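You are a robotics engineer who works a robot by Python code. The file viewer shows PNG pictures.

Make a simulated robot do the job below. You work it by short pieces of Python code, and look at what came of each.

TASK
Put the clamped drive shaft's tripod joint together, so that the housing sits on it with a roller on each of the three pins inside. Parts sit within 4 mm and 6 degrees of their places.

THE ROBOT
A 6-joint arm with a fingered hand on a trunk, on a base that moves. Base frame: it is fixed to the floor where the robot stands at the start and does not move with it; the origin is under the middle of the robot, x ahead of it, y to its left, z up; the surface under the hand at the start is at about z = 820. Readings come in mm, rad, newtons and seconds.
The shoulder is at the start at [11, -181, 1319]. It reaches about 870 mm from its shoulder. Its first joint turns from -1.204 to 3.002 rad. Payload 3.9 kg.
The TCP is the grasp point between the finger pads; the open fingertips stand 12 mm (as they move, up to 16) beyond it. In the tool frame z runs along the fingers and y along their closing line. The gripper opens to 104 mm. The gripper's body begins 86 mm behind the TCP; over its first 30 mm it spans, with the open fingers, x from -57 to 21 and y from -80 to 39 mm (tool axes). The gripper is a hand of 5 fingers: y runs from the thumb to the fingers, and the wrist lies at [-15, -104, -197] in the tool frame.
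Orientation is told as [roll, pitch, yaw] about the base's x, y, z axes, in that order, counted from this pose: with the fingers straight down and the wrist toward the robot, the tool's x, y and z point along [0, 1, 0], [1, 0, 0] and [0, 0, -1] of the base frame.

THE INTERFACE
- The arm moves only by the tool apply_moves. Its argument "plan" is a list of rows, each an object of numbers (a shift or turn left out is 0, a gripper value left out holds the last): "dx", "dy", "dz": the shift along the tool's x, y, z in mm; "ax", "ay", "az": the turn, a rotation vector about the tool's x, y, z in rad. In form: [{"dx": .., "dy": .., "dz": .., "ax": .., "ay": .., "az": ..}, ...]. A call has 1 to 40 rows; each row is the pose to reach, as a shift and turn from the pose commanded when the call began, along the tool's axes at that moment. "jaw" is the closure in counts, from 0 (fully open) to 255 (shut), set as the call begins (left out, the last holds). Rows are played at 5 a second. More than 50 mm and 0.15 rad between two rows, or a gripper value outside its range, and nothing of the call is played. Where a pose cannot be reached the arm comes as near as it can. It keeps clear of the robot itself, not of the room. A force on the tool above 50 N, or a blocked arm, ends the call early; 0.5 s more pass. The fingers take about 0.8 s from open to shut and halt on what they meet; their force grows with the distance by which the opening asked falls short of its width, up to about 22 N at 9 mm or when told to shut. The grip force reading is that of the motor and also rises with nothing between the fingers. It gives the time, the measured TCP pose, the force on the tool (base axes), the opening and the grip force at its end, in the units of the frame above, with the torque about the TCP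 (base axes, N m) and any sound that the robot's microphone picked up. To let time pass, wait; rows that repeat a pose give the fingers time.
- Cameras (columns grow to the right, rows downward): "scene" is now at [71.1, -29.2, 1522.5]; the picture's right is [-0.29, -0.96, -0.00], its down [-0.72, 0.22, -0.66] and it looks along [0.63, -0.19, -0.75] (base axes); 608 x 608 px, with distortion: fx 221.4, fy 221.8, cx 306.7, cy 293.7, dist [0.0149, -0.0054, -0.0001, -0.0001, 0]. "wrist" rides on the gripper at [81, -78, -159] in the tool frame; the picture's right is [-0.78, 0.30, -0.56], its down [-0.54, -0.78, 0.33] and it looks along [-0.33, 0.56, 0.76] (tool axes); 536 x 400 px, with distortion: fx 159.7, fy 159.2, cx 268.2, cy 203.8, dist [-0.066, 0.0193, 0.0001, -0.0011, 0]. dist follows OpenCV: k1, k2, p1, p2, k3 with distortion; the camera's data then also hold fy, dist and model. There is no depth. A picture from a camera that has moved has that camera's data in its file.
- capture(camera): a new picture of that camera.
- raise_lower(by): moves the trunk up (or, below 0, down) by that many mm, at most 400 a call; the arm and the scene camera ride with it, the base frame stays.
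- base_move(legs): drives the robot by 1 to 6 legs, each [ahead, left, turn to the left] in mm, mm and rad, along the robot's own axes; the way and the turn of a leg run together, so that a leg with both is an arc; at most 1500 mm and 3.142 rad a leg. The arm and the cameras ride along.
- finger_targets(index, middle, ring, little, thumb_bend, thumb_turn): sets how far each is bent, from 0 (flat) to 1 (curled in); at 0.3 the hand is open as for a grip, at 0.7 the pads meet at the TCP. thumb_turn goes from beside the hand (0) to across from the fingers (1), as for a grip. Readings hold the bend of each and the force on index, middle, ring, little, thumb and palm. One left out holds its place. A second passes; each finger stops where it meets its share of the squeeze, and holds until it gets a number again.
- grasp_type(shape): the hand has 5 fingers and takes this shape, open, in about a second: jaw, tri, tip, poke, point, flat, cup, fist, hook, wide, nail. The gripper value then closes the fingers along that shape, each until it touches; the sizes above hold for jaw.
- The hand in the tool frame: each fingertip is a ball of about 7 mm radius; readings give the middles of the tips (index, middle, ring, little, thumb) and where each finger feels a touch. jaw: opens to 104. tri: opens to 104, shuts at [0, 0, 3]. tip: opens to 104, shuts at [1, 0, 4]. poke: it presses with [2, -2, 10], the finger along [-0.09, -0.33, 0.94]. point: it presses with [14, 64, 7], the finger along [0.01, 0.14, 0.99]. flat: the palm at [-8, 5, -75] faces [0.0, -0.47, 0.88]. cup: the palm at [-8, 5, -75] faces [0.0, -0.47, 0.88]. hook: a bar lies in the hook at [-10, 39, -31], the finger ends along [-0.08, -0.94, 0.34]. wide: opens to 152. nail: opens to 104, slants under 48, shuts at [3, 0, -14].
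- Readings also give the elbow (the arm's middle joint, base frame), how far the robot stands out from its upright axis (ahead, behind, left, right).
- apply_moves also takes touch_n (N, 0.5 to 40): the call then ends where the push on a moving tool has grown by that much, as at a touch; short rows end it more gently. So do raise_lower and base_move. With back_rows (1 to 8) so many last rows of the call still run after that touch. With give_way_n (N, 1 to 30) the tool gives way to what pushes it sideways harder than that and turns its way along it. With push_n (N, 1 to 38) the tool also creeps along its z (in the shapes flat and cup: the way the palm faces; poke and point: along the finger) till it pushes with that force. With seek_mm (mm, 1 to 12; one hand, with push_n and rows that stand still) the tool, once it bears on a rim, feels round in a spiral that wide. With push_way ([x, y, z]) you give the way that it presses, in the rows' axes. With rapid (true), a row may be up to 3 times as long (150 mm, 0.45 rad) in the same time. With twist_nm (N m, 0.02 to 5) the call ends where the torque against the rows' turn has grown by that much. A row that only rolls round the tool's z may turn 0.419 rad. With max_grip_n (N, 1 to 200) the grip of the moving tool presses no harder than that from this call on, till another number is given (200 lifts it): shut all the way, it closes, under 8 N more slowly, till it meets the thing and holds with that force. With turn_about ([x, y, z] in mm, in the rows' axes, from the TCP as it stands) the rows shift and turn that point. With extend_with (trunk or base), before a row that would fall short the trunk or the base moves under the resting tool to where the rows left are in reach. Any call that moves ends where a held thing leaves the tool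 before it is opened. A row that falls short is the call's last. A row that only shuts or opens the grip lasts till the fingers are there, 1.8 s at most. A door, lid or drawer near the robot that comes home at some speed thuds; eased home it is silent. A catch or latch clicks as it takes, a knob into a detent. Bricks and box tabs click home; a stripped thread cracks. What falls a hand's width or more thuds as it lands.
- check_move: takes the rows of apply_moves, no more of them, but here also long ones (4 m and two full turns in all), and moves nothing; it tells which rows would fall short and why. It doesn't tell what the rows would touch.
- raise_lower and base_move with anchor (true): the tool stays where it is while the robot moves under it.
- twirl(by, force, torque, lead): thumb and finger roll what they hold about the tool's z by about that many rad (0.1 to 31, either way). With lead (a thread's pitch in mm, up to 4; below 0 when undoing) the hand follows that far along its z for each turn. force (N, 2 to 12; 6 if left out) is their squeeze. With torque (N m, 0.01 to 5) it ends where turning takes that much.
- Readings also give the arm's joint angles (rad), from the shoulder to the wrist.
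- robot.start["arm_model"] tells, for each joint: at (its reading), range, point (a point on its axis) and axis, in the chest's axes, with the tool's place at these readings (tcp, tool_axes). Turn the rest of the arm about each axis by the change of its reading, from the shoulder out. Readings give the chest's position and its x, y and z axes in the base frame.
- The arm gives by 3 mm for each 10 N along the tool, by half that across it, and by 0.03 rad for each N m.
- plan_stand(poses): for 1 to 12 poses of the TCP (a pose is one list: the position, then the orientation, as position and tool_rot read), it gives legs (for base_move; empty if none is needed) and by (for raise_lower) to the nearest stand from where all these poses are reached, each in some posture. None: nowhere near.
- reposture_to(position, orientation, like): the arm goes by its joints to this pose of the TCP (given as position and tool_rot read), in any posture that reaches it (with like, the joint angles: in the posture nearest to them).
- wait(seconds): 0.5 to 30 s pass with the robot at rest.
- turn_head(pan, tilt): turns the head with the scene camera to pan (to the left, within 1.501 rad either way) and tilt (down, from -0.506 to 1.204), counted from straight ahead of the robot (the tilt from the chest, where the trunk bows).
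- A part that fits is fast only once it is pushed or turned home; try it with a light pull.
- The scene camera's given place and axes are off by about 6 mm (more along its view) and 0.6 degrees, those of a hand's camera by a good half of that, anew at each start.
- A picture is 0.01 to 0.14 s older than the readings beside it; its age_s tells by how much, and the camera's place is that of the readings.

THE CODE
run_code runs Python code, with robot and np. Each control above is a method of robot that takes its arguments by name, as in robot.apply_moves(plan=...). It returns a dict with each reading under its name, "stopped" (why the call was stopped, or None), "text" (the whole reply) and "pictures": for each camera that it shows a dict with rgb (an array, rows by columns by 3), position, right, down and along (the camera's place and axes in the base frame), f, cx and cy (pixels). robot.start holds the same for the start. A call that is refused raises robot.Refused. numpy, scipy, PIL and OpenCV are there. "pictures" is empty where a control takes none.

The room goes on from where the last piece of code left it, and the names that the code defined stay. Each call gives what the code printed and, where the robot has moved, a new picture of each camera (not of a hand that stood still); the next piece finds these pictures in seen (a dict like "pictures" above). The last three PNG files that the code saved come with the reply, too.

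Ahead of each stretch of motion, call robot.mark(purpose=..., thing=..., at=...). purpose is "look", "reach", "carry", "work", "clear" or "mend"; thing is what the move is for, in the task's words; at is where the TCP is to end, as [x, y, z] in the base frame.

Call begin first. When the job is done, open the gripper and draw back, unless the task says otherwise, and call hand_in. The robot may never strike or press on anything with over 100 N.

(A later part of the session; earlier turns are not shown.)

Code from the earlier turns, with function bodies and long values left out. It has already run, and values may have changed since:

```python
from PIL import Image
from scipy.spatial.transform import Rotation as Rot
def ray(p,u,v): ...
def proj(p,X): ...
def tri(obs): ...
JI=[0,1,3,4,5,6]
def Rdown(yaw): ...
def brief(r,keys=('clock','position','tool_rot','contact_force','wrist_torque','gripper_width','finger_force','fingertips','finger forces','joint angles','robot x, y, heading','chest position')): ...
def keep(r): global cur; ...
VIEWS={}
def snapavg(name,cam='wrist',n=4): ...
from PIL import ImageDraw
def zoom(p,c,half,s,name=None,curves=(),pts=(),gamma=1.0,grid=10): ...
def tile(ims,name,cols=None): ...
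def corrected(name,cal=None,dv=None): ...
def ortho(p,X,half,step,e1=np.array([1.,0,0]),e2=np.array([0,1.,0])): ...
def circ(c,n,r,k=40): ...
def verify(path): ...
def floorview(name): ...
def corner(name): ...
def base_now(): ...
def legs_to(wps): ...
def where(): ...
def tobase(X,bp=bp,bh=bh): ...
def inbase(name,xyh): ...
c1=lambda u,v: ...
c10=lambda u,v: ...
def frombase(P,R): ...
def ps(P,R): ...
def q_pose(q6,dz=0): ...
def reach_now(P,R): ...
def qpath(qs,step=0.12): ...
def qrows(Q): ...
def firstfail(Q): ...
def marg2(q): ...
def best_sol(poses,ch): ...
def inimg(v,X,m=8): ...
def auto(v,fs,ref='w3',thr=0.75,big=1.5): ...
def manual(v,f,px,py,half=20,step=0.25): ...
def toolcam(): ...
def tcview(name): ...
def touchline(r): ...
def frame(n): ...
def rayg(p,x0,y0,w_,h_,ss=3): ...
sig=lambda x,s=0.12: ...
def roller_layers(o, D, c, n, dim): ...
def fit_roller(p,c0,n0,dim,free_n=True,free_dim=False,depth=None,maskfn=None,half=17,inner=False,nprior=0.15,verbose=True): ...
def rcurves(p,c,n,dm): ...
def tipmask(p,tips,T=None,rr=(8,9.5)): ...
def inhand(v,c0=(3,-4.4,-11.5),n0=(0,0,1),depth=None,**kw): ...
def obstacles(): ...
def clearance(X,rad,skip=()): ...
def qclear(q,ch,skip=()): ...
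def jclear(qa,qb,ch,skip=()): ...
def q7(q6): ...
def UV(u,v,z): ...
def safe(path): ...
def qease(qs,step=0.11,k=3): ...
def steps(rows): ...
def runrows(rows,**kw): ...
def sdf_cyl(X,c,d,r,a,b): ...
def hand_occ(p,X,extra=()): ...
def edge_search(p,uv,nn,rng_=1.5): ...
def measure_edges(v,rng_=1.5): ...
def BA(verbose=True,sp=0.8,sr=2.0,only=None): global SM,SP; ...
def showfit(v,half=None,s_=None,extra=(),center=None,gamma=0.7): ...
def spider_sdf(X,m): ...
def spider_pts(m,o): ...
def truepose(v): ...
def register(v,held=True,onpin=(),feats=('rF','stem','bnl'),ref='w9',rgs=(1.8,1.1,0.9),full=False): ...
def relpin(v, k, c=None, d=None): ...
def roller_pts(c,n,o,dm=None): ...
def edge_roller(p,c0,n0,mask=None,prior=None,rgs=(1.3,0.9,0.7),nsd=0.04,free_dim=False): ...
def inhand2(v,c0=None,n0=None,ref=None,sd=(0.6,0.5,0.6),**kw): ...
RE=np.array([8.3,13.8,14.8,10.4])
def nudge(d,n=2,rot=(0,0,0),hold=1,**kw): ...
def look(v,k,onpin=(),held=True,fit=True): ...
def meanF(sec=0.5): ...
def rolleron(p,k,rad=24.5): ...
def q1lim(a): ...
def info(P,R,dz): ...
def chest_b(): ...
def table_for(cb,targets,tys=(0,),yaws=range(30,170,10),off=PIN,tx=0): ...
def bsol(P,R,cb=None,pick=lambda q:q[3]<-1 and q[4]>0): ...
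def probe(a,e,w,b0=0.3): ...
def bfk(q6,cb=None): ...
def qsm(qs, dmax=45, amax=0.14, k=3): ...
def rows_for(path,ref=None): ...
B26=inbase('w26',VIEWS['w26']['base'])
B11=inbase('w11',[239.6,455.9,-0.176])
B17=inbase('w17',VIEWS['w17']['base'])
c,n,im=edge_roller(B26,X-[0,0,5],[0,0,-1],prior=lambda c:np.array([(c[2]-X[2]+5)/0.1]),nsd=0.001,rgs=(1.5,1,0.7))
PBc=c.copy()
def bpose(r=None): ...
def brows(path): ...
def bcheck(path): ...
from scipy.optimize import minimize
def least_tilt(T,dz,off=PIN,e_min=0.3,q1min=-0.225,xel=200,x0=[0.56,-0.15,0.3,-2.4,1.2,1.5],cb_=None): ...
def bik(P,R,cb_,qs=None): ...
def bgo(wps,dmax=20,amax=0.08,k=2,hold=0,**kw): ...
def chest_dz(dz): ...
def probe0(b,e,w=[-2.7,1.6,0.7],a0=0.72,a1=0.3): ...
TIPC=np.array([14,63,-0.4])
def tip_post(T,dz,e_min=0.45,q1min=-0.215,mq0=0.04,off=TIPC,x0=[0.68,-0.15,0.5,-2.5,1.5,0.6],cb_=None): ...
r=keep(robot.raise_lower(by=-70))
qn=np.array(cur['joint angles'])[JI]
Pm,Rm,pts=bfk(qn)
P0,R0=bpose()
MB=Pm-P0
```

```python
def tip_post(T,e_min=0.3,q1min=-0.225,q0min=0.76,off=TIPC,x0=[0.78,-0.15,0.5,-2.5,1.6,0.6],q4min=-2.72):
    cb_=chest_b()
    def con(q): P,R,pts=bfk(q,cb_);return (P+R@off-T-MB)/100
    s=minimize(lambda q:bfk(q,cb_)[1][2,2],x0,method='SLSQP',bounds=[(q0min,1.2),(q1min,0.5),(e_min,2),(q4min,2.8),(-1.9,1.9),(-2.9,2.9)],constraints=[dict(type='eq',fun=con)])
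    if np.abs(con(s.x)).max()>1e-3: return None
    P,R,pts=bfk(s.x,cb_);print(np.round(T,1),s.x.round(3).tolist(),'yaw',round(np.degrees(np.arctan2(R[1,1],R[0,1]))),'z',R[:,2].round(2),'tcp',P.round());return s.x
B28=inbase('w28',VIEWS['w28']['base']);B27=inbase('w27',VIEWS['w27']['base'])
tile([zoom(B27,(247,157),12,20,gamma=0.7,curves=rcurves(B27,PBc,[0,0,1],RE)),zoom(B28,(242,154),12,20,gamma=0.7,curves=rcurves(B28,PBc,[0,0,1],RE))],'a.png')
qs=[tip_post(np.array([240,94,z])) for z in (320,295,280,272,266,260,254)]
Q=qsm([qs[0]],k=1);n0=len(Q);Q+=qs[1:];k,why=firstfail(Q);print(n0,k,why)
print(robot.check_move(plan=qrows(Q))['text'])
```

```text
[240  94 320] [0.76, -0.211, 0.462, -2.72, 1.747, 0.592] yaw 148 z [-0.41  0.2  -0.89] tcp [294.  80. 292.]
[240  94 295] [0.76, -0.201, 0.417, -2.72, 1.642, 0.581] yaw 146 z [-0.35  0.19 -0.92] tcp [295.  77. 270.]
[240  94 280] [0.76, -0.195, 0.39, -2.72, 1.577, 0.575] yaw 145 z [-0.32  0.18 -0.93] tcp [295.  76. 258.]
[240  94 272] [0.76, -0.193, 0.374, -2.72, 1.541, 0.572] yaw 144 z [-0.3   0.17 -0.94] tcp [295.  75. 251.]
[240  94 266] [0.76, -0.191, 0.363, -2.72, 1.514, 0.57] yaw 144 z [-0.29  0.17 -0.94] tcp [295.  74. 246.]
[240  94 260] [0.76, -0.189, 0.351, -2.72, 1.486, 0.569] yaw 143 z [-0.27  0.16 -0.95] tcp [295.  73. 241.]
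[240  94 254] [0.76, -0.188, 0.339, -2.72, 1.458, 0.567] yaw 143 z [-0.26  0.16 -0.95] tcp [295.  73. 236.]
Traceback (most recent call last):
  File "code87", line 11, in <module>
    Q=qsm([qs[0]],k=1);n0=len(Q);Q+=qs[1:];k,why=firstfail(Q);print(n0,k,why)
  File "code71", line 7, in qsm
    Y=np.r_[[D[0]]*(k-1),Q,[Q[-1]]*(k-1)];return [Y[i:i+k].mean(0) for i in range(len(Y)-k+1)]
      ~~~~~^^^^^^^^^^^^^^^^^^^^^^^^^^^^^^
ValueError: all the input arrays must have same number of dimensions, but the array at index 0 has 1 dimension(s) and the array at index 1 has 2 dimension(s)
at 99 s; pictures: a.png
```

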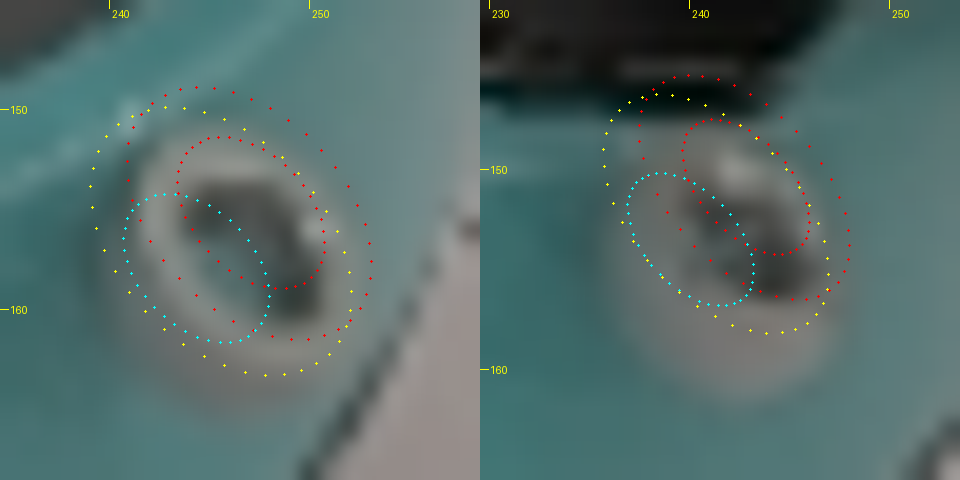

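```python
snapavg('s28','scene');BS=inbase('s28',cur['robot x, y, heading'])
uvs=proj(BS,PBc+[0,0,5])[0];zoom(BS,uvs,12,30,'a.png',gamma=0.7);print(uvs)
obs=[(B26,251.8,177.5),(B27,246.8,157.2),(B28,242.6,153.2)]
print(tri(obs));print(tri(obs+[(B11,20.6,264.1),(B17,61.3,231.3)]))
Q=qpath([qs[0]],0.08);n0=len(Q);Q+=qs[1:];k,why=firstfail(Q);print(n0,k,why)
print(robot.check_move(plan=qrows(Q))['text'])
```

```text
[242.142 385.009]
(array([236.701, 102.203, 259.654]), [array([-0.2,  0.3]), array([ 0.1, -0.5]), array([0. , 0.1])])
(array([239.7  ,  96.801, 264.785]), [array([-0.4,  0.8]), array([-0.2, -0.5]), array([-0.4, -0.7]), array([-0.3, -0.2]), array([ 0.1, -0.4])])
7 12 the arm would meet the robot's body
would fall short: row 13 (row 13: the arm would meet the robot's body; short by 6.0 mm and 0.017 rad; no clear posture reaches the last pose from here; it does with the base 424.0 mm ahead and 424.0 to the left; with extend_with the robot looks for a place from which the rows are in reach)
fingertips at the last pose, as now bent (base frame): [[-25.0, 283.0, 252.0], [51.0, 238.0, 285.0], [65.0, 245.0, 288.0], [75.0, 252.0, 293.0], [0.0, 253.0, 268.0]]
at 99 s; pictures: scene, wrist, a.png
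```

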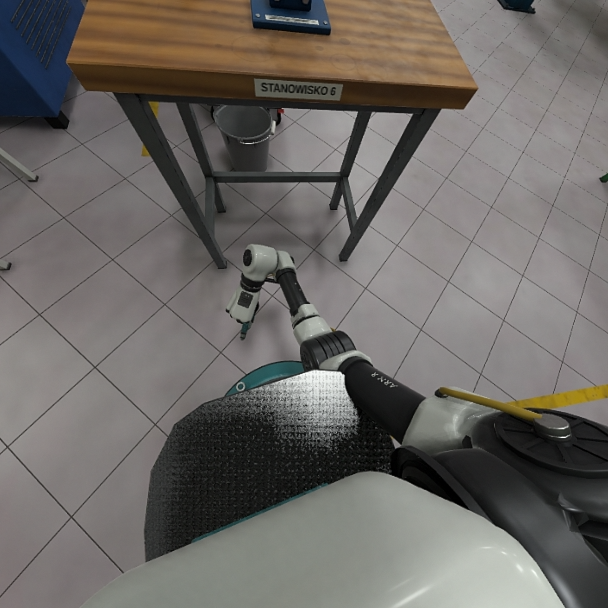

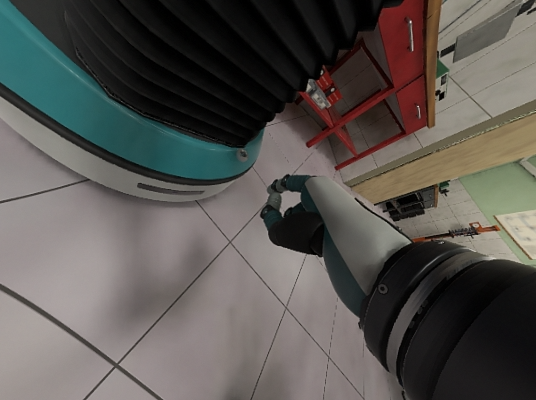

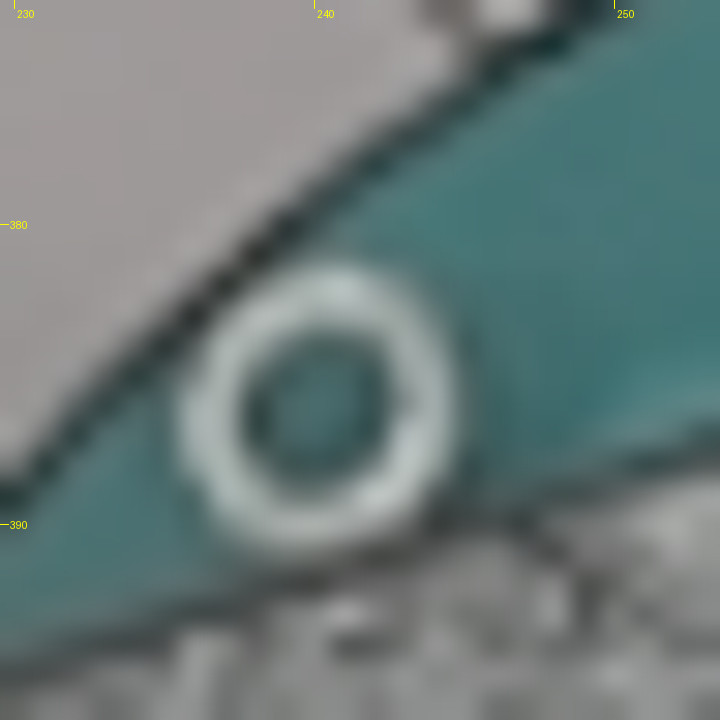

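```python
X,e=tri(obs+[(BS,240.1,386.1)]);print(X,e)
PBt=X.copy()
qh=tip_post(np.r_[PBt[:2],288.])
Q=qease([qh],0.06,k=2);r=runrows(qrows(Q));print([l for l in r['text'].split('\n') if 'reach' in l])
def bsnap(v):
    snapavg(v);VIEWS[v]['base']=cur['robot x, y, heading'];return inbase(v,VIEWS[v]['base'])
def tipb(i=0): P,R=bpose();return P+R@np.array(cur['fingertips'][i])
B29=bsnap('w29');print('tip',tipb())
def btips(B): return [(proj(B,circ(tipb(i),tipb(i)-B['position'],7)),'cyan') for i in (0,4)]
zoom(B29,(272,200),26,18,'a.png',gamma=0.6,curves=rcurves(B29,PBt-[0,0,5.2],[0,0,1],RE)+btips(B29))
```

```text
[236.784 102.784 259.345] [array([-0. ,  0.4]), array([ 0.3, -0.3]), array([0.2, 0.3]), array([0.3, 0.2])]
[236.8 102.8 288. ] [0.76, -0.21, 0.392, -2.72, 1.595, 0.586] yaw 145 z [-0.34  0.19 -0.92] tcp [291.  85. 264.]
(np.float64(18.1), np.float64(0.033), 11)
stopped: None | clock: 99.1 | position: [151.5, 186.8, 344.6] | tool_rot: [-0.121, -0.115, 2.364] | contact_force: [-0.3, 0.6, -0.5] | wrist_torque: [0.01, -0.02, -0.03] | gripper_width: 0.0 | finger_force: 0.0 | fingertips: [[13.9, 62.8, -0.4], [-10.1, -6.9, -56.5], [-25.3, -9.9, -62.4], [-36.8, -10.6, -66.9], [17.6, 31.0, -27.4]] | finger forces: [0.0, 0.0, 0.1, 0.0, 0.0, 0.0] | joint angles: [0.726, -0.161, 0.0, 0.986, -2.745, 1.834, 0.651] | robot x, y, heading: [-277.6, 231.1, -0.179] | chest position: [-198.0, 217.3, 927.4]
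['gripper_width: 0.0', 'finger_force: 0.0', 'finger forces: [0.0, 0.0, 0.1, 0.0, 0.0, 0.0]', 'fingertips: [[13.9, 62.8, -0.4], [-10.1, -6.9, -56.5], [-25.3, -9.9, -62.4], [-36.8, -10.6, -66.9], [17.6, 31.0, -27.4]]']
["out of reach, approached as far as the arm can: row 1 (row 1: the arm would meet the robot's body; short by 5.0 mm and 0.017 rad)"]
tip [370.669  56.604 350.534]
at 99 s; pictures: scene, wrist, a.png
```

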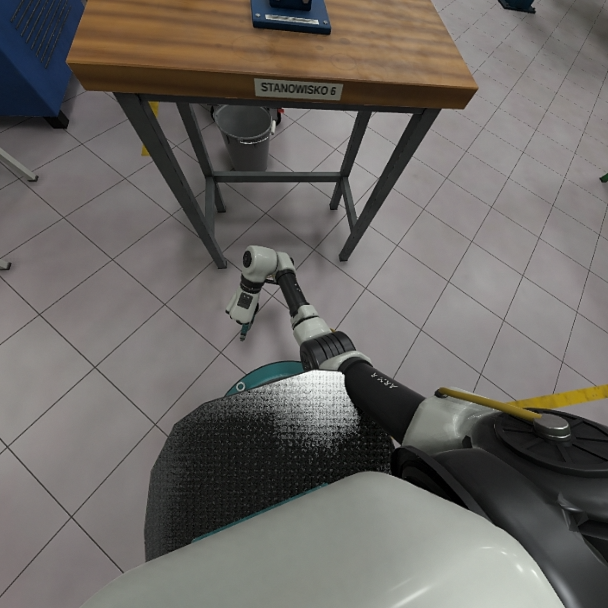

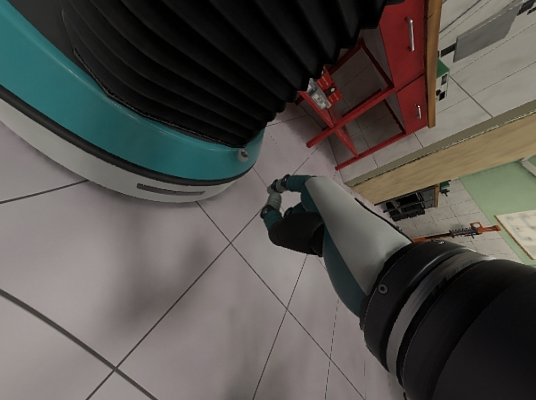

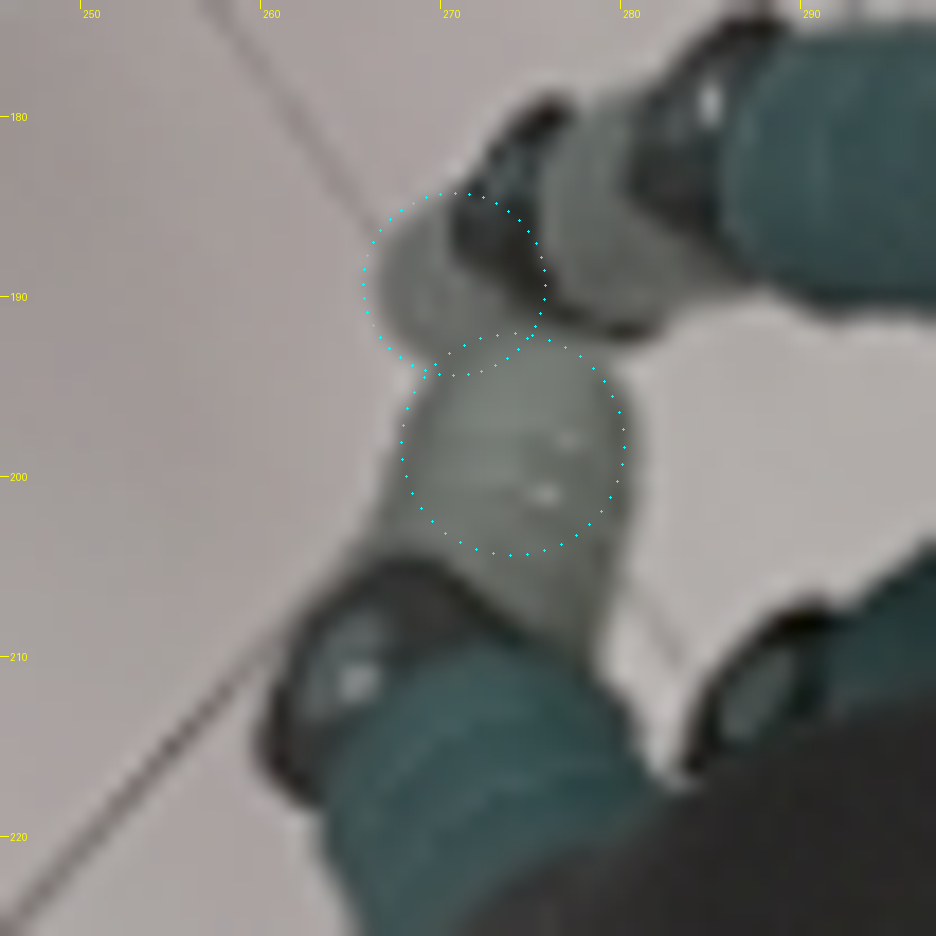

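```python
qn=np.array(cur['joint angles'])[JI];Pm,Rm,pts=bfk(qn);P0,R0=bpose();MB=Pm-P0;print(MB)
qh=tip_post(np.r_[PBt[:2],288.],q0min=0.775)
mid=qn+(qh-qn)*0.2;mid[0]=0.79
Qa=qease([mid,qh],0.07,k=2)
drag=[tip_post(np.array(T),q0min=0.775) for T in ([236.8,102.8,275],[236.8,102.8,265],[238,85,264],[240,60,264],[241,35,264],[241,10,264],[240,-15,264],[239,-40,264],[237,-65,264],[234,-90,264],[230,-115,264])]
print(len(Qa),firstfail(Qa+drag))
```

```text
[-0.112  4.298  1.761]
[236.8 102.8 288. ] [0.775, -0.211, 0.365, -2.72, 1.588, 0.58] yaw 146 z [-0.34  0.19 -0.92] tcp [292.  86. 264.]
[236.8 102.8 275. ] [0.775, -0.207, 0.341, -2.72, 1.53, 0.575] yaw 144 z [-0.31  0.18 -0.93] tcp [292.  84. 253.]
[236.8 102.8 265. ] [0.775, -0.204, 0.322, -2.72, 1.484, 0.572] yaw 144 z [-0.29  0.17 -0.94] tcp [293.  83. 245.]
[238  85 264] [0.775, -0.179, 0.331, -2.72, 1.514, 0.548] yaw 144 z [-0.3   0.17 -0.94] tcp [294.  66. 244.]
[240  60 264] [0.775, -0.145, 0.345, -2.72, 1.558, 0.515] yaw 146 z [-0.31  0.17 -0.94] tcp [296.  43. 243.]
[241  35 264] [0.775, -0.11, 0.356, -2.72, 1.598, 0.481] yaw 147 z [-0.32  0.16 -0.93] tcp [297.  19. 242.]
[241  10 264] [0.775, -0.074, 0.362, -2.72, 1.634, 0.447] yaw 148 z [-0.33  0.16 -0.93] tcp [298.  -5. 242.]
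[240 -15 264] [0.775, -0.039, 0.365, -2.72, 1.665, 0.411] yaw 148 z [-0.35  0.15 -0.93] tcp [297. -29. 241.]
[239 -40 264] [0.775, -0.002, 0.366, -2.72, 1.692, 0.375] yaw 149 z [-0.36  0.15 -0.92] tcp [296. -53. 241.]
[237 -65 264] [0.775, 0.034, 0.364, -2.72, 1.716, 0.339] yaw 150 z [-0.37  0.15 -0.92] tcp [294. -78. 240.]
[234 -90 264] [0.775, 0.071, 0.357, -2.72, 1.735, 0.301] yaw 150 z [-0.38  0.15 -0.92] tcp [ 290. -102.  239.]
[ 230 -115  264] [0.775, 0.109, 0.347, -2.72, 1.749, 0.262] yaw 150 z [-0.39  0.14 -0.91] tcp [ 286. -127.  239.]
11 (None, 'ok')
at 99 s; pictures: scene, wrist
```

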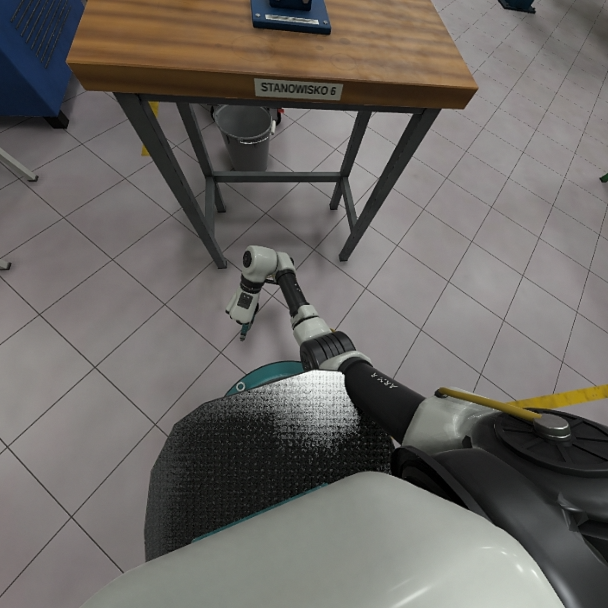

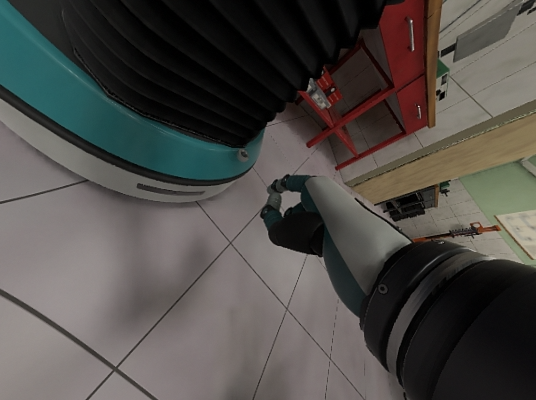

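```python
import inspect, time
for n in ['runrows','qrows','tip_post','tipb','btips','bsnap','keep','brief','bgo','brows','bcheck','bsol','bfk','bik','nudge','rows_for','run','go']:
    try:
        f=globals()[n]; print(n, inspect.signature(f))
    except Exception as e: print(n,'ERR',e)
print(np.round(Qa,3))
print(cur.keys() if isinstance(cur,dict) else type(cur))
print(drag)
```

```text
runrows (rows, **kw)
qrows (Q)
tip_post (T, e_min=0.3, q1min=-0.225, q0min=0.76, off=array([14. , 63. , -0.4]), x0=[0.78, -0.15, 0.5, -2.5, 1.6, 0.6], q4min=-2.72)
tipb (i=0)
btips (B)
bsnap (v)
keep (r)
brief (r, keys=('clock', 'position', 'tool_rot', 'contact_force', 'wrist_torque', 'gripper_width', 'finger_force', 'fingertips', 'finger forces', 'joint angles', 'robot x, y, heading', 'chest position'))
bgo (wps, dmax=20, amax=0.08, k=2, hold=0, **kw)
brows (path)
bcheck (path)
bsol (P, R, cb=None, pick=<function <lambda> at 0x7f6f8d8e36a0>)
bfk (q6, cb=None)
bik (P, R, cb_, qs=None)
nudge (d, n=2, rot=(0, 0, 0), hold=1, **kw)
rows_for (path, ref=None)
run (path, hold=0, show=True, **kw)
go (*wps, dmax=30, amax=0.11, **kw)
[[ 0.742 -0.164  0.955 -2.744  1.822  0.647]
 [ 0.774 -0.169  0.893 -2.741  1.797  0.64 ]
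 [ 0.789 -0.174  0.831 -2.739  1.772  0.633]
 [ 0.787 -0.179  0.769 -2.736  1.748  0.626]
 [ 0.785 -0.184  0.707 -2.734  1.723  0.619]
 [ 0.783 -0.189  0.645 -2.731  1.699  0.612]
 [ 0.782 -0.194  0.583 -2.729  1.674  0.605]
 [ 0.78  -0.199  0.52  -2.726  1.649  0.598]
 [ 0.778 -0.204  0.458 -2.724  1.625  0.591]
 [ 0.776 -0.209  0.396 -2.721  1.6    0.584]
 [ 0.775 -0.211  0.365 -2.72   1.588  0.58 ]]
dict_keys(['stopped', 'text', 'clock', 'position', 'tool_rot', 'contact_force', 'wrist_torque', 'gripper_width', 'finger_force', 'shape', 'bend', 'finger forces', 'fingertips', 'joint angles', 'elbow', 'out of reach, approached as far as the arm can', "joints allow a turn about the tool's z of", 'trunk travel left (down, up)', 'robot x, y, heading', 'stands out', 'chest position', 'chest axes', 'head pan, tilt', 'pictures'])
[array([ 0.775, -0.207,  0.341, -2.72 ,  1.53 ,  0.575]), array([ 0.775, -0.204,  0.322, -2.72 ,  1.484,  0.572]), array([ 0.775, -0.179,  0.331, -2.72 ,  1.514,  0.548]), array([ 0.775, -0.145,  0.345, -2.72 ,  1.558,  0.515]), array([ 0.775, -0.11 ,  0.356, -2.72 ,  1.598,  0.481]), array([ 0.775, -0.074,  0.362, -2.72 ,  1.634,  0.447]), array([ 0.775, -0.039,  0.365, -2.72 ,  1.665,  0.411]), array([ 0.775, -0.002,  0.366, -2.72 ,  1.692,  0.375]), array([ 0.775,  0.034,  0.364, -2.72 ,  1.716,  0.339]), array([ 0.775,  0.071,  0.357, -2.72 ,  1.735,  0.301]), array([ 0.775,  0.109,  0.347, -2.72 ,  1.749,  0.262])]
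at 99 s; pictures: none, as the robot has not moved
```

```python
robot.mark(purpose='mend', thing='dropped roller on the base deck', at=[float(x) for x in frombase(np.array([236.8,102.8,288.]))])
r=runrows(qrows(Qa))
print(r['text'] if isinstance(r,dict) else r)
print(tipb())
```

```text
Traceback (most recent call last):
  File "code92", line 1, in <module>
    robot.mark(purpose='mend', thing='dropped roller on the base deck', at=[float(x) for x in frombase(np.array([236.8,102.8,288.]))])
                                                                                              ~~~~~~~~^^^^^^^^^^^^^^^^^^^^^^^^^^^^^^
TypeError: frombase() missing 1 required positional argument: 'R'
at 99 s; pictures: none, as the robot has not moved
```

```python
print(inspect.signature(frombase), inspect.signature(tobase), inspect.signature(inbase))
x=frombase(np.array([236.8,102.8,288.]),np.eye(3)); print(x[0])
robot.mark(purpose='mend', thing='dropped roller on the base deck', at=[float(t) for t in x[0]])
r=runrows(qrows(Qa))
print(r['text'] if isinstance(r,dict) else r)
print(tipb())
```

```text
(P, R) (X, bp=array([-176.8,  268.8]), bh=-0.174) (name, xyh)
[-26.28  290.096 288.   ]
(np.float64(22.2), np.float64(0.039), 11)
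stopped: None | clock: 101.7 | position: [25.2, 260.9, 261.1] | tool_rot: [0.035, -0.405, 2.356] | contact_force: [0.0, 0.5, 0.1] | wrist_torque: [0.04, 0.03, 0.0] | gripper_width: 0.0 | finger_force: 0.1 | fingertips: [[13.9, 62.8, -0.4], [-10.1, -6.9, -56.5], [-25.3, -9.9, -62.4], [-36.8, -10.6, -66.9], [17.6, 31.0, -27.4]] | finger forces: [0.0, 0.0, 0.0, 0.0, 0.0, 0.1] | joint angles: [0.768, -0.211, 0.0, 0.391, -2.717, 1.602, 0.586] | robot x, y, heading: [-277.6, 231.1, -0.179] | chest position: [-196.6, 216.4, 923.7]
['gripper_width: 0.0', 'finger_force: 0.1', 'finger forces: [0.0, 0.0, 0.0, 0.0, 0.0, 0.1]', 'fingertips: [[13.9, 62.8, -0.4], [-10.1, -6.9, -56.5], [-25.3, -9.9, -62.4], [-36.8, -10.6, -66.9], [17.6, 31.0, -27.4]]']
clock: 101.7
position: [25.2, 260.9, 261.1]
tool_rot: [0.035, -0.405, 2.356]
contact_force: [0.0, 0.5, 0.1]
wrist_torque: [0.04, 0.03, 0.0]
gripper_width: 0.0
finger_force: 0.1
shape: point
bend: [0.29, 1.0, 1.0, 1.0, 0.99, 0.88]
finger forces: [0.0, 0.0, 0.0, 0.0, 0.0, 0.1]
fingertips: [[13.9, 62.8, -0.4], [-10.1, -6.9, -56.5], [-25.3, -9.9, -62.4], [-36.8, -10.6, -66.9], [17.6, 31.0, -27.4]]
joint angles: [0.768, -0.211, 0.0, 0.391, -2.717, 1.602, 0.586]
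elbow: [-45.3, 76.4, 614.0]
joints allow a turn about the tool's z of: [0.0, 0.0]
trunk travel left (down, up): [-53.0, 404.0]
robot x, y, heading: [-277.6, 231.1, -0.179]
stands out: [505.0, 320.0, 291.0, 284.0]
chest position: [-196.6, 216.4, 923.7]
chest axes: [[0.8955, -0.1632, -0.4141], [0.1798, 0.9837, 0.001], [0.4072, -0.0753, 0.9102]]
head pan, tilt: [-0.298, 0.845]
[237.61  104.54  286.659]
at 102 s; pictures: scene, wrist
```

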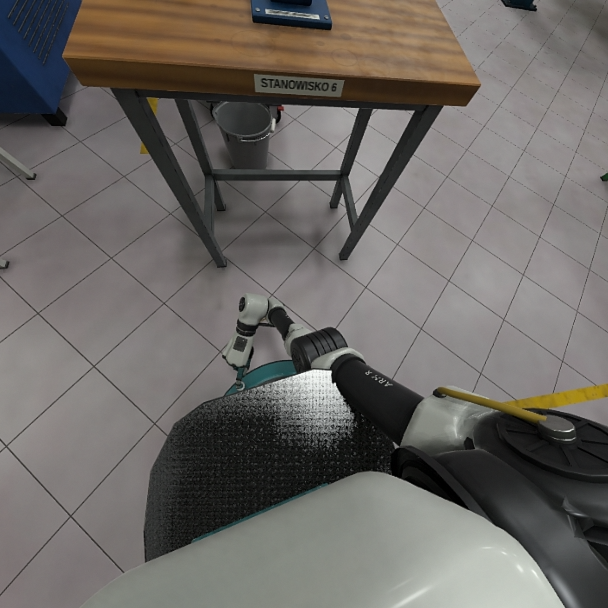

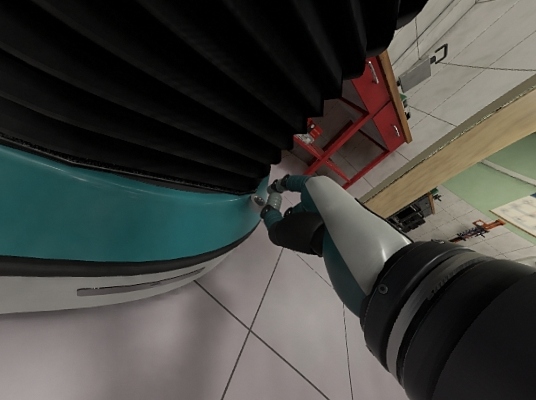

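```python
bsnap('w30')
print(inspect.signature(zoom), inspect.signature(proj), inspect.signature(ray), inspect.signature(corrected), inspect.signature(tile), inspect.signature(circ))
print([k for k in VIEWS.keys()][-8:])
V=VIEWS['w30']; print({k:(v if k!='rgb' else v.shape) for k,v in V.items()})
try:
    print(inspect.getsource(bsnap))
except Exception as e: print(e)
```

```text
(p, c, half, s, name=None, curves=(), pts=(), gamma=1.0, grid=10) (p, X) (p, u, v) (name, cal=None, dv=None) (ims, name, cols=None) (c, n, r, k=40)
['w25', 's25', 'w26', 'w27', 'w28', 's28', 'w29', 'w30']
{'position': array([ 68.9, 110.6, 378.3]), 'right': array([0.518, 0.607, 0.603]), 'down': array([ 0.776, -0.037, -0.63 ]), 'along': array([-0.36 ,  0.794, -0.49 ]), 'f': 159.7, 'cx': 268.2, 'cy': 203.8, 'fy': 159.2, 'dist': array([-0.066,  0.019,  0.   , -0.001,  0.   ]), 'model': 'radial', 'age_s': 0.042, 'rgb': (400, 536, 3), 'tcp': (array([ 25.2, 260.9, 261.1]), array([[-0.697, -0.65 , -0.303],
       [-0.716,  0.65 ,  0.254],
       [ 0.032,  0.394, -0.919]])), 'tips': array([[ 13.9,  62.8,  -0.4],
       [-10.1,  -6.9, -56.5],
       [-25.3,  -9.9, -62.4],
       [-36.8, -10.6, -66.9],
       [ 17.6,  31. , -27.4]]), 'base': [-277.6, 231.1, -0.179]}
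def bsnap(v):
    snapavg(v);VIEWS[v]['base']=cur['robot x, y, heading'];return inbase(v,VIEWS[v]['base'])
at 102 s; pictures: none, as the robot has not moved
```

```python
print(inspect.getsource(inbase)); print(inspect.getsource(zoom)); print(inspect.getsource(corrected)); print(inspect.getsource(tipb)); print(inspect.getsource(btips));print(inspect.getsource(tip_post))
B=inbase('w30',VIEWS['w30']['base'])
cs=[circ(PBt,[0,0,1],14),circ(PBt,[0,0,1],8.3)]
im=zoom(B,proj(B,PBt),25,16,curves=cs,pts=[tipb(),tipb(4)],gamma=0.7)
im2=zoom(B,proj(B,PBt),25,16,gamma=0.7)
tile([im,im2],'z.png')
```

```text
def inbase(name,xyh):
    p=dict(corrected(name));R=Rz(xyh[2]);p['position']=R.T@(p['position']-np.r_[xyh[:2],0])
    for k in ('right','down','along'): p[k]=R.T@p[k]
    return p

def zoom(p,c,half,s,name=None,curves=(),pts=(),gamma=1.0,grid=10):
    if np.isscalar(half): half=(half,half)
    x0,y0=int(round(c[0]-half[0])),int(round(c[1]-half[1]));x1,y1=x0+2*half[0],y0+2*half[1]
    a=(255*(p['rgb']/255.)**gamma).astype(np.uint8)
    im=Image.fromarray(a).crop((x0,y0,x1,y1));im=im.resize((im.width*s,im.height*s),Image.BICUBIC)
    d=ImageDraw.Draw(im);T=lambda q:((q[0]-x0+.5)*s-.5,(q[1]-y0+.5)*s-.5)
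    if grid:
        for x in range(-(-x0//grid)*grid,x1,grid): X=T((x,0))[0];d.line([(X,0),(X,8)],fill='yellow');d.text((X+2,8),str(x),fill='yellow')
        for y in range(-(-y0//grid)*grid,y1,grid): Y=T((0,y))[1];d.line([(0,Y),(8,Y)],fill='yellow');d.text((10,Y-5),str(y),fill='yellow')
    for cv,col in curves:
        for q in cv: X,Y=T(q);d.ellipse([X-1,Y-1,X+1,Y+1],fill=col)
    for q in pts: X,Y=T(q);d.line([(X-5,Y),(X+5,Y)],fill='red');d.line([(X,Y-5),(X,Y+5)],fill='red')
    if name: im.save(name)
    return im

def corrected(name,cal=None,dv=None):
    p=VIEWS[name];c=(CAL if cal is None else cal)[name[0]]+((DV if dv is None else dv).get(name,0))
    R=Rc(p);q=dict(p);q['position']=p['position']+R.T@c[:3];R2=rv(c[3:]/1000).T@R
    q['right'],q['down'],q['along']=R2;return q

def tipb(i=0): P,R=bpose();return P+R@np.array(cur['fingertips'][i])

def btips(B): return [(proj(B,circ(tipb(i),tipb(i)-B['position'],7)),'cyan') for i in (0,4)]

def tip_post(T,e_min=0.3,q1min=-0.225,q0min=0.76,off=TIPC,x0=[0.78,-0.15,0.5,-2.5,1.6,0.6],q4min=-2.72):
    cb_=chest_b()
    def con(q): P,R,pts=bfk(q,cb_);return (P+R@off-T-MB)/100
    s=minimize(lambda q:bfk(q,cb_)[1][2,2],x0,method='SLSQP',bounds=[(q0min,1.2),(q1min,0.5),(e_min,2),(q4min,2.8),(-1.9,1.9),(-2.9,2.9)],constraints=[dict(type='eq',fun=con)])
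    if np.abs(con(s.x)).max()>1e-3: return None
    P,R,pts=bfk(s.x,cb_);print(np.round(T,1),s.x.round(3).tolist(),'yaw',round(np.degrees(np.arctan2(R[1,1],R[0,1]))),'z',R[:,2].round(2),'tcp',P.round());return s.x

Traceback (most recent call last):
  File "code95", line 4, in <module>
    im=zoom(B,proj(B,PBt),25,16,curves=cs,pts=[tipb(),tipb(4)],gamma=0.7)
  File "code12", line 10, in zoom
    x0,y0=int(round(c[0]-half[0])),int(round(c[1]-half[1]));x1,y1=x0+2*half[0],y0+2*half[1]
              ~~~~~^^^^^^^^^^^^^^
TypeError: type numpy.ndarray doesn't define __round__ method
at 102 s; pictures: none, as the robot has not moved
```

```python
B=inbase('w30',VIEWS['w30']['base'])
c0=proj(B,PBt)[0];print(c0)
cs=[(proj(B,circ(PBt,np.array([0,0,1.]),14)),'red'),(proj(B,circ(PBt,np.array([0,0,1.]),8.3)),'lime')]+btips(B)
im=zoom(B,c0+[6,0],25,14,curves=cs,gamma=0.7)
im2=zoom(B,c0+[6,0],25,14,gamma=0.7)
tile([im,im2],'z.png')
```

```text
[258.538 200.799]
at 102 s; pictures: z.png
```

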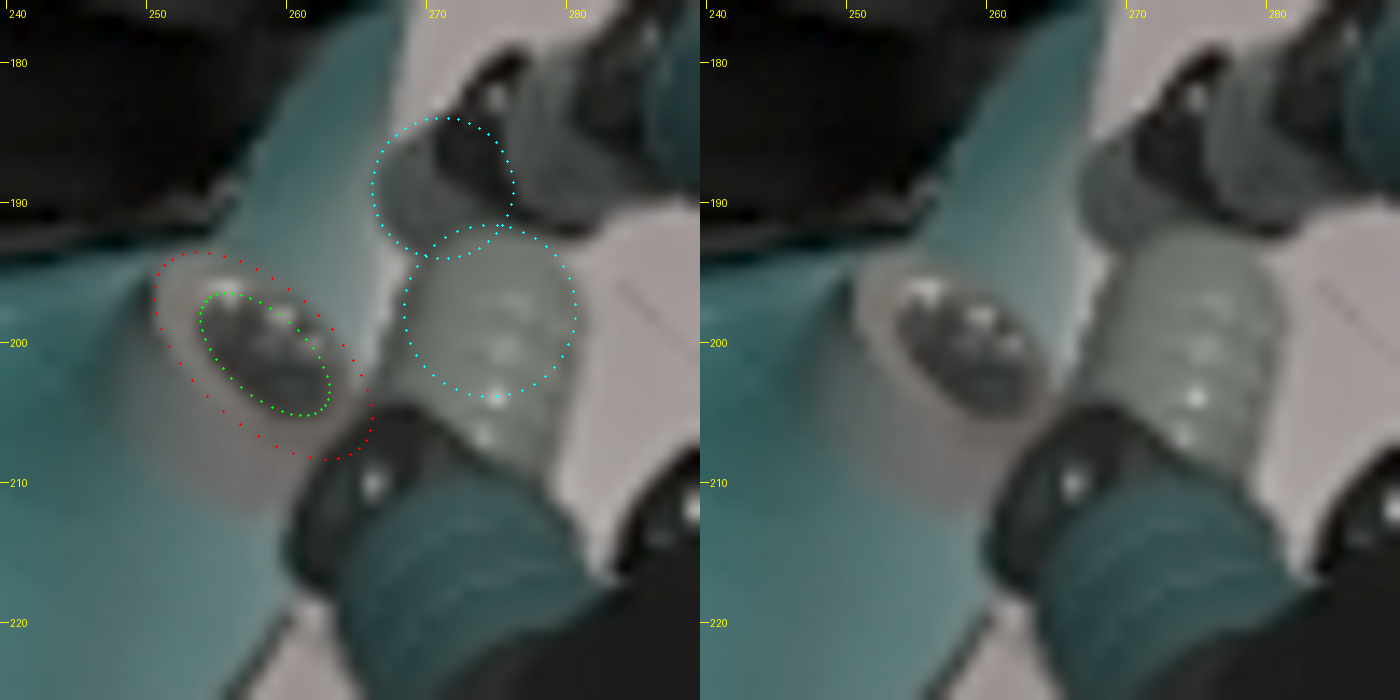

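```python
print(MB,TIPC)
qn=np.array(cur['joint angles'])[JI] if len(JI)==6 else None
print(JI,qn)
P,R,_=bfk(qn);print(P+R@TIPC-tipb())
```

```text
[-0.112  4.298  1.761] [14.  63.  -0.4]
[0, 1, 3, 4, 5, 6] [ 0.768 -0.211  0.391 -2.717  1.602  0.586]
[0.642 2.04  1.112]
at 102 s; pictures: none, as the robot has not moved
```

```python
MB=P+R@TIPC-tipb()
Qd=[tip_post(np.array([236.9,103.2,z]),q0min=0.772,q1min=-0.225) for z in (281,275,270,266.5,264,262.5)]
print(firstfail(Qd))
```

```text
[236.9 103.2 281. ] [0.772, -0.208, 0.373, -2.72, 1.578, 0.58] yaw 145 z [-0.33  0.19 -0.92] tcp [293.  84. 257.]
[236.9 103.2 275. ] [0.772, -0.206, 0.362, -2.72, 1.552, 0.577] yaw 145 z [-0.32  0.18 -0.93] tcp [293.  83. 252.]
[236.9 103.2 270. ] [0.772, -0.205, 0.352, -2.72, 1.529, 0.576] yaw 144 z [-0.31  0.18 -0.93] tcp [293.  82. 248.]
[236.9 103.2 266.5] [0.772, -0.204, 0.345, -2.72, 1.513, 0.575] yaw 144 z [-0.3   0.18 -0.94] tcp [293.  82. 245.]
[236.9 103.2 264. ] [0.772, -0.203, 0.341, -2.72, 1.502, 0.574] yaw 144 z [-0.29  0.17 -0.94] tcp [293.  82. 243.]
[236.9 103.2 262.5] [0.772, -0.202, 0.338, -2.72, 1.495, 0.573] yaw 144 z [-0.29  0.17 -0.94] tcp [293.  81. 242.]
(None, 'ok')
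at 102 s; pictures: scene, wrist
```

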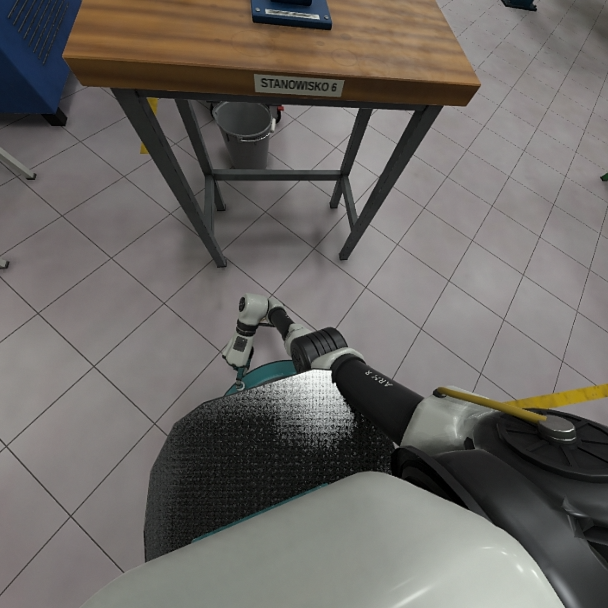

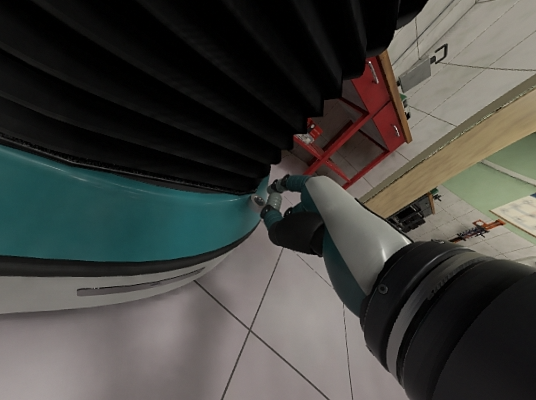

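```python
r=runrows(qrows(Qd),touch_n=2)
print(r['text']);print(tipb())
B=bsnap('w31');c0=proj(B,PBt)[0]
cs=[(proj(B,circ(PBt,np.array([0,0,1.]),14)),'red'),(proj(B,circ(PBt,np.array([0,0,1.]),8.3)),'lime')]+btips(B)
tile([zoom(B,c0,25,14,curves=cs,gamma=0.7),zoom(B,c0,25,14,gamma=0.7)],'z.png')
```

```text
(np.float64(5.2), np.float64(0.018), 6)
stopped: None | clock: 103.4 | position: [25.5, 256.9, 241.2] | tool_rot: [0.032, -0.346, 2.33] | contact_force: [-0.1, -0.5, -0.1] | wrist_torque: [-0.01, -0.01, 0.0] | gripper_width: 0.0 | finger_force: 0.1 | fingertips: [[13.9, 62.8, -0.4], [-10.1, -6.9, -56.5], [-25.3, -9.9, -62.4], [-36.8, -10.6, -66.9], [17.6, 31.0, -27.4]] | finger forces: [0.1, 0.1, 0.1, 0.1, 0.0, 0.0] | joint angles: [0.764, -0.202, 0.0, 0.353, -2.724, 1.504, 0.576] | robot x, y, heading: [-277.6, 231.1, -0.179] | chest position: [-196.6, 216.3, 923.7]
['gripper_width: 0.0', 'finger_force: 0.1', 'finger forces: [0.1, 0.1, 0.1, 0.1, 0.0, 0.0]', 'fingertips: [[13.9, 62.8, -0.4], [-10.1, -6.9, -56.5], [-25.3, -9.9, -62.4], [-36.8, -10.6, -66.9], [17.6, 31.0, -27.4]]']
clock: 103.4
position: [25.5, 256.9, 241.2]
tool_rot: [0.032, -0.346, 2.33]
contact_force: [-0.1, -0.5, -0.1]
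wrist_torque: [-0.01, -0.01, 0.0]
gripper_width: 0.0
finger_force: 0.1
shape: point
bend: [0.29, 1.0, 1.0, 1.0, 0.99, 0.88]
finger forces: [0.1, 0.1, 0.1, 0.1, 0.0, 0.0]
fingertips: [[13.9, 62.8, -0.4], [-10.1, -6.9, -56.5], [-25.3, -9.9, -62.4], [-36.8, -10.6, -66.9], [17.6, 31.0, -27.4]]
joint angles: [0.764, -0.202, 0.0, 0.353, -2.724, 1.504, 0.576]
elbow: [-48.8, 75.7, 616.8]
joints allow a turn about the tool's z of: [0.0, 0.0]
trunk travel left (down, up): [-53.0, 404.0]
robot x, y, heading: [-277.6, 231.1, -0.179]
stands out: [495.0, 320.0, 291.0, 284.0]
chest position: [-196.6, 216.3, 923.7]
chest axes: [[0.8955, -0.1632, -0.4141], [0.1798, 0.9837, 0.001], [0.4072, -0.0754, 0.9102]]
head pan, tilt: [-0.298, 0.845]
[238.042 102.919 263.292]
at 103 s; pictures: scene, wrist, z.png
```

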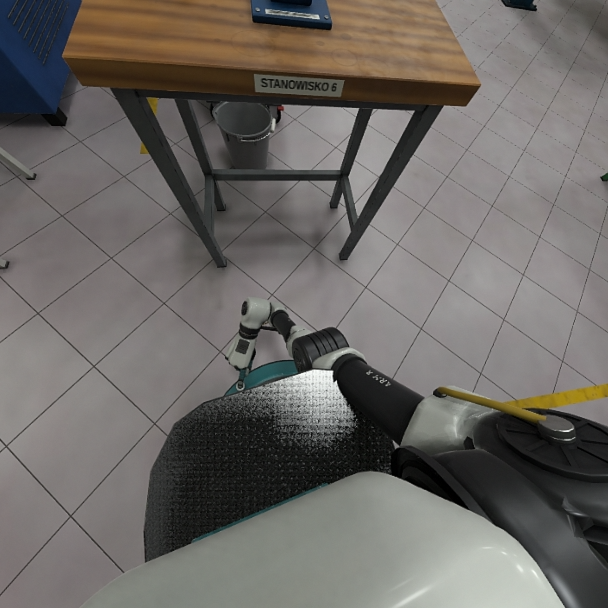

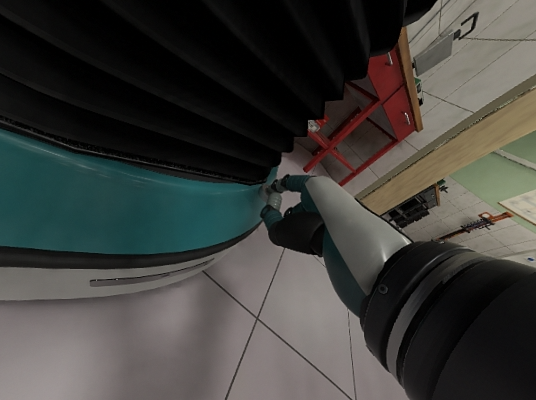

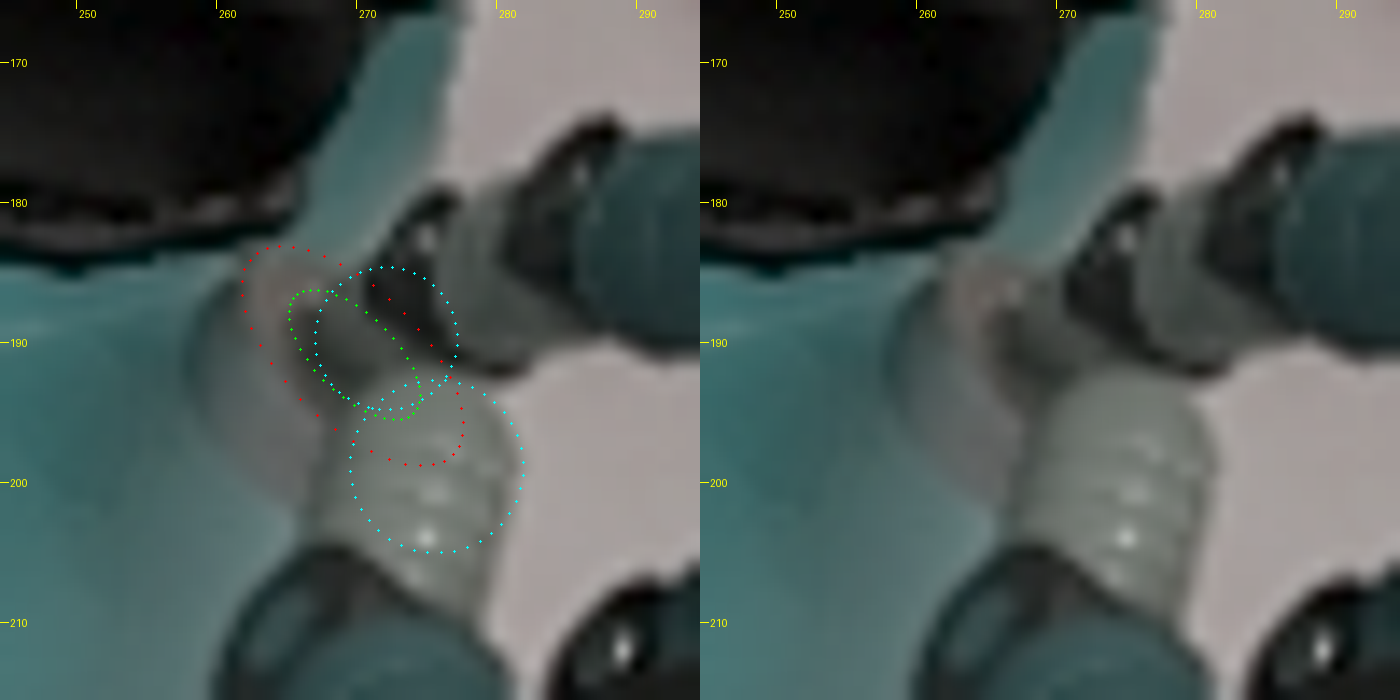

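```python
ims=[]
for v in ['w27','w28','w29','w30']:
    try:
        Bv=inbase(v,VIEWS[v].get('base',cur['robot x, y, heading']))
        o=ortho(Bv,np.array([200,0,250.]),220,0.8,e1=np.array([0,-1.,0]),e2=np.array([-1.,0,0]))
        o=(255*(o/255.)**0.6).astype(np.uint8);im=Image.fromarray(o);d=ImageDraw.Draw(im)
        for y in range(-200,201,50):
            for x in range(0,401,50):
                X=(220-y)/0.8;Y=(420-x)/0.8;d.ellipse([X-1,Y-1,X+1,Y+1],fill='yellow')
                if x==400 or y==200: d.text((X+2,Y),f'{x},{y}',fill='yellow')
        d.text((5,530),v,fill='red');ims.append(im)
    except Exception as e: print(v,e)
tile(ims,'z.png',cols=2)
for dz in (0,40,70,110):
  cb=chest_dz(dz)
  for T in [(230,-80),(230,-110),(220,-130),(205,-150)]:
    out=[]
    for yaw in (70,90,110,130):
        s=bik(np.array([T[0],T[1],246.]),Rdown(yaw),cb)
        out.append((yaw,s[0] if s else None))
    print(dz,T,out)
```

```text
0 (230, -80) [(70, [-0.16, 0.11, 1.49, -2.17, 0.86, 1.35]), (90, [-0.07, 0.13, 1.47, -2.27, 1.11, 1.17]), (110, [0.02, 0.11, 1.44, -2.41, 1.34, 0.97]), (130, [0.1, 0.06, 1.41, -2.6, 1.55, 0.74])]
0 (230, -110) [(70, [-0.16, 0.19, 1.48, -2.08, 0.86, 1.33]), (90, [-0.07, 0.2, 1.45, -2.19, 1.11, 1.15]), (110, [0.02, 0.18, 1.42, -2.33, 1.34, 0.95]), (130, [0.1, 0.13, 1.41, -2.53, 1.55, 0.72])]
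0 (220, -130) [(70, [-0.19, 0.24, 1.47, -2.01, 0.84, 1.29]), (90, [-0.1, 0.25, 1.44, -2.12, 1.09, 1.12]), (110, [-0.0, 0.23, 1.42, -2.28, 1.33, 0.93]), (130, [0.07, 0.18, 1.41, -2.48, 1.53, 0.71])]
0 (205, -150) [(70, [-0.23, 0.28, 1.46, -1.93, 0.82, 1.24]), (90, [-0.13, 0.3, 1.44, -2.06, 1.07, 1.08]), (110, [-0.04, 0.28, 1.43, -2.22, 1.3, 0.9]), (130, [0.03, 0.24, 1.42, -2.42, 1.51, 0.69])]
40 (230, -80) [(70, [-0.11, 0.09, 1.26, -2.11, 0.8, 1.21]), (90, [-0.01, 0.1, 1.23, -2.24, 1.04, 1.05]), (110, [0.08, 0.09, 1.2, -2.41, 1.25, 0.87]), (130, [0.15, 0.05, 1.17, -2.61, 1.43, 0.66])]
40 (230, -110) [(70, [-0.1, 0.15, 1.25, -2.03, 0.82, 1.18]), (90, [-0.01, 0.16, 1.22, -2.17, 1.05, 1.02]), (110, [0.08, 0.15, 1.18, -2.34, 1.26, 0.84]), (130, [0.15, 0.11, 1.16, -2.54, 1.44, 0.64])]
40 (220, -130) [(70, [-0.13, 0.19, 1.24, -1.96, 0.81, 1.15]), (90, [-0.04, 0.21, 1.21, -2.11, 1.04, 0.99]), (110, [0.05, 0.19, 1.19, -2.29, 1.25, 0.82]), (130, [0.13, 0.16, 1.17, -2.5, 1.43, 0.62])]
40 (205, -150) [(70, [-0.16, 0.23, 1.24, -1.89, 0.81, 1.09]), (90, [-0.07, 0.25, 1.21, -2.05, 1.03, 0.96]), (110, [0.01, 0.24, 1.19, -2.24, 1.24, 0.79]), (130, [0.09, 0.2, 1.19, -2.45, 1.42, 0.6])]
70 (230, -80) [(70, [-0.05, 0.07, 1.06, -2.04, 0.75, 1.09]), (90, [0.04, 0.09, 1.02, -2.2, 0.97, 0.95]), (110, [0.13, 0.08, 0.98, -2.39, 1.17, 0.78]), (130, [0.22, 0.04, 0.94, -2.6, 1.32, 0.6])]
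70 (230, -110) [(70, [-0.05, 0.12, 1.05, -1.97, 0.78, 1.06]), (90, [0.04, 0.14, 1.01, -2.14, 0.99, 0.92]), (110, [0.13, 0.13, 0.97, -2.33, 1.18, 0.75]), (130, [0.21, 0.1, 0.93, -2.55, 1.34, 0.56])]
70 (220, -130) [(70, [-0.07, 0.16, 1.05, -1.91, 0.78, 1.02]), (90, [0.02, 0.18, 1.01, -2.09, 0.99, 0.89]), (110, [0.11, 0.17, 0.98, -2.29, 1.18, 0.72]), (130, [0.19, 0.14, 0.95, -2.51, 1.34, 0.54])]
70 (205, -150) [(70, [-0.1, 0.2, 1.05, -1.84, 0.78, 0.97]), (90, [-0.01, 0.22, 1.01, -2.03, 0.99, 0.85]), (110, [0.07, 0.21, 0.99, -2.24, 1.18, 0.69]), (130, [0.15, 0.18, 0.97, -2.47, 1.34, 0.52])]
110 (230, -80) [(70, [0.06, 0.04, 0.73, -1.89, 0.68, 0.85]), (90, [0.16, 0.06, 0.66, -2.11, 0.86, 0.75]), (110, [0.26, 0.06, 0.58, -2.33, 1.01, 0.61]), (130, [0.38, 0.04, 0.47, -2.56, 1.11, 0.45])]
110 (230, -110) [(70, [0.06, 0.09, 0.72, -1.83, 0.71, 0.82]), (90, [0.16, 0.11, 0.65, -2.06, 0.89, 0.71]), (110, [0.27, 0.11, 0.56, -2.28, 1.03, 0.57]), (130, [0.37, 0.08, 0.47, -2.52, 1.13, 0.41])]
110 (220, -130) [(70, [0.04, 0.12, 0.72, -1.78, 0.73, 0.79]), (90, [0.14, 0.14, 0.65, -2.01, 0.91, 0.68]), (110, [0.24, 0.14, 0.58, -2.25, 1.05, 0.55]), (130, [0.33, 0.12, 0.52, -2.5, 1.15, 0.39])]
110 (205, -150) [(70, [0.01, 0.15, 0.72, -1.73, 0.75, 0.74]), (90, [0.1, 0.18, 0.67, -1.97, 0.92, 0.65]), (110, [0.2, 0.17, 0.61, -2.21, 1.06, 0.52]), (130, [0.28, 0.15, 0.57, -2.47, 1.17, 0.37])]
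at 103 s; pictures: z.png
```

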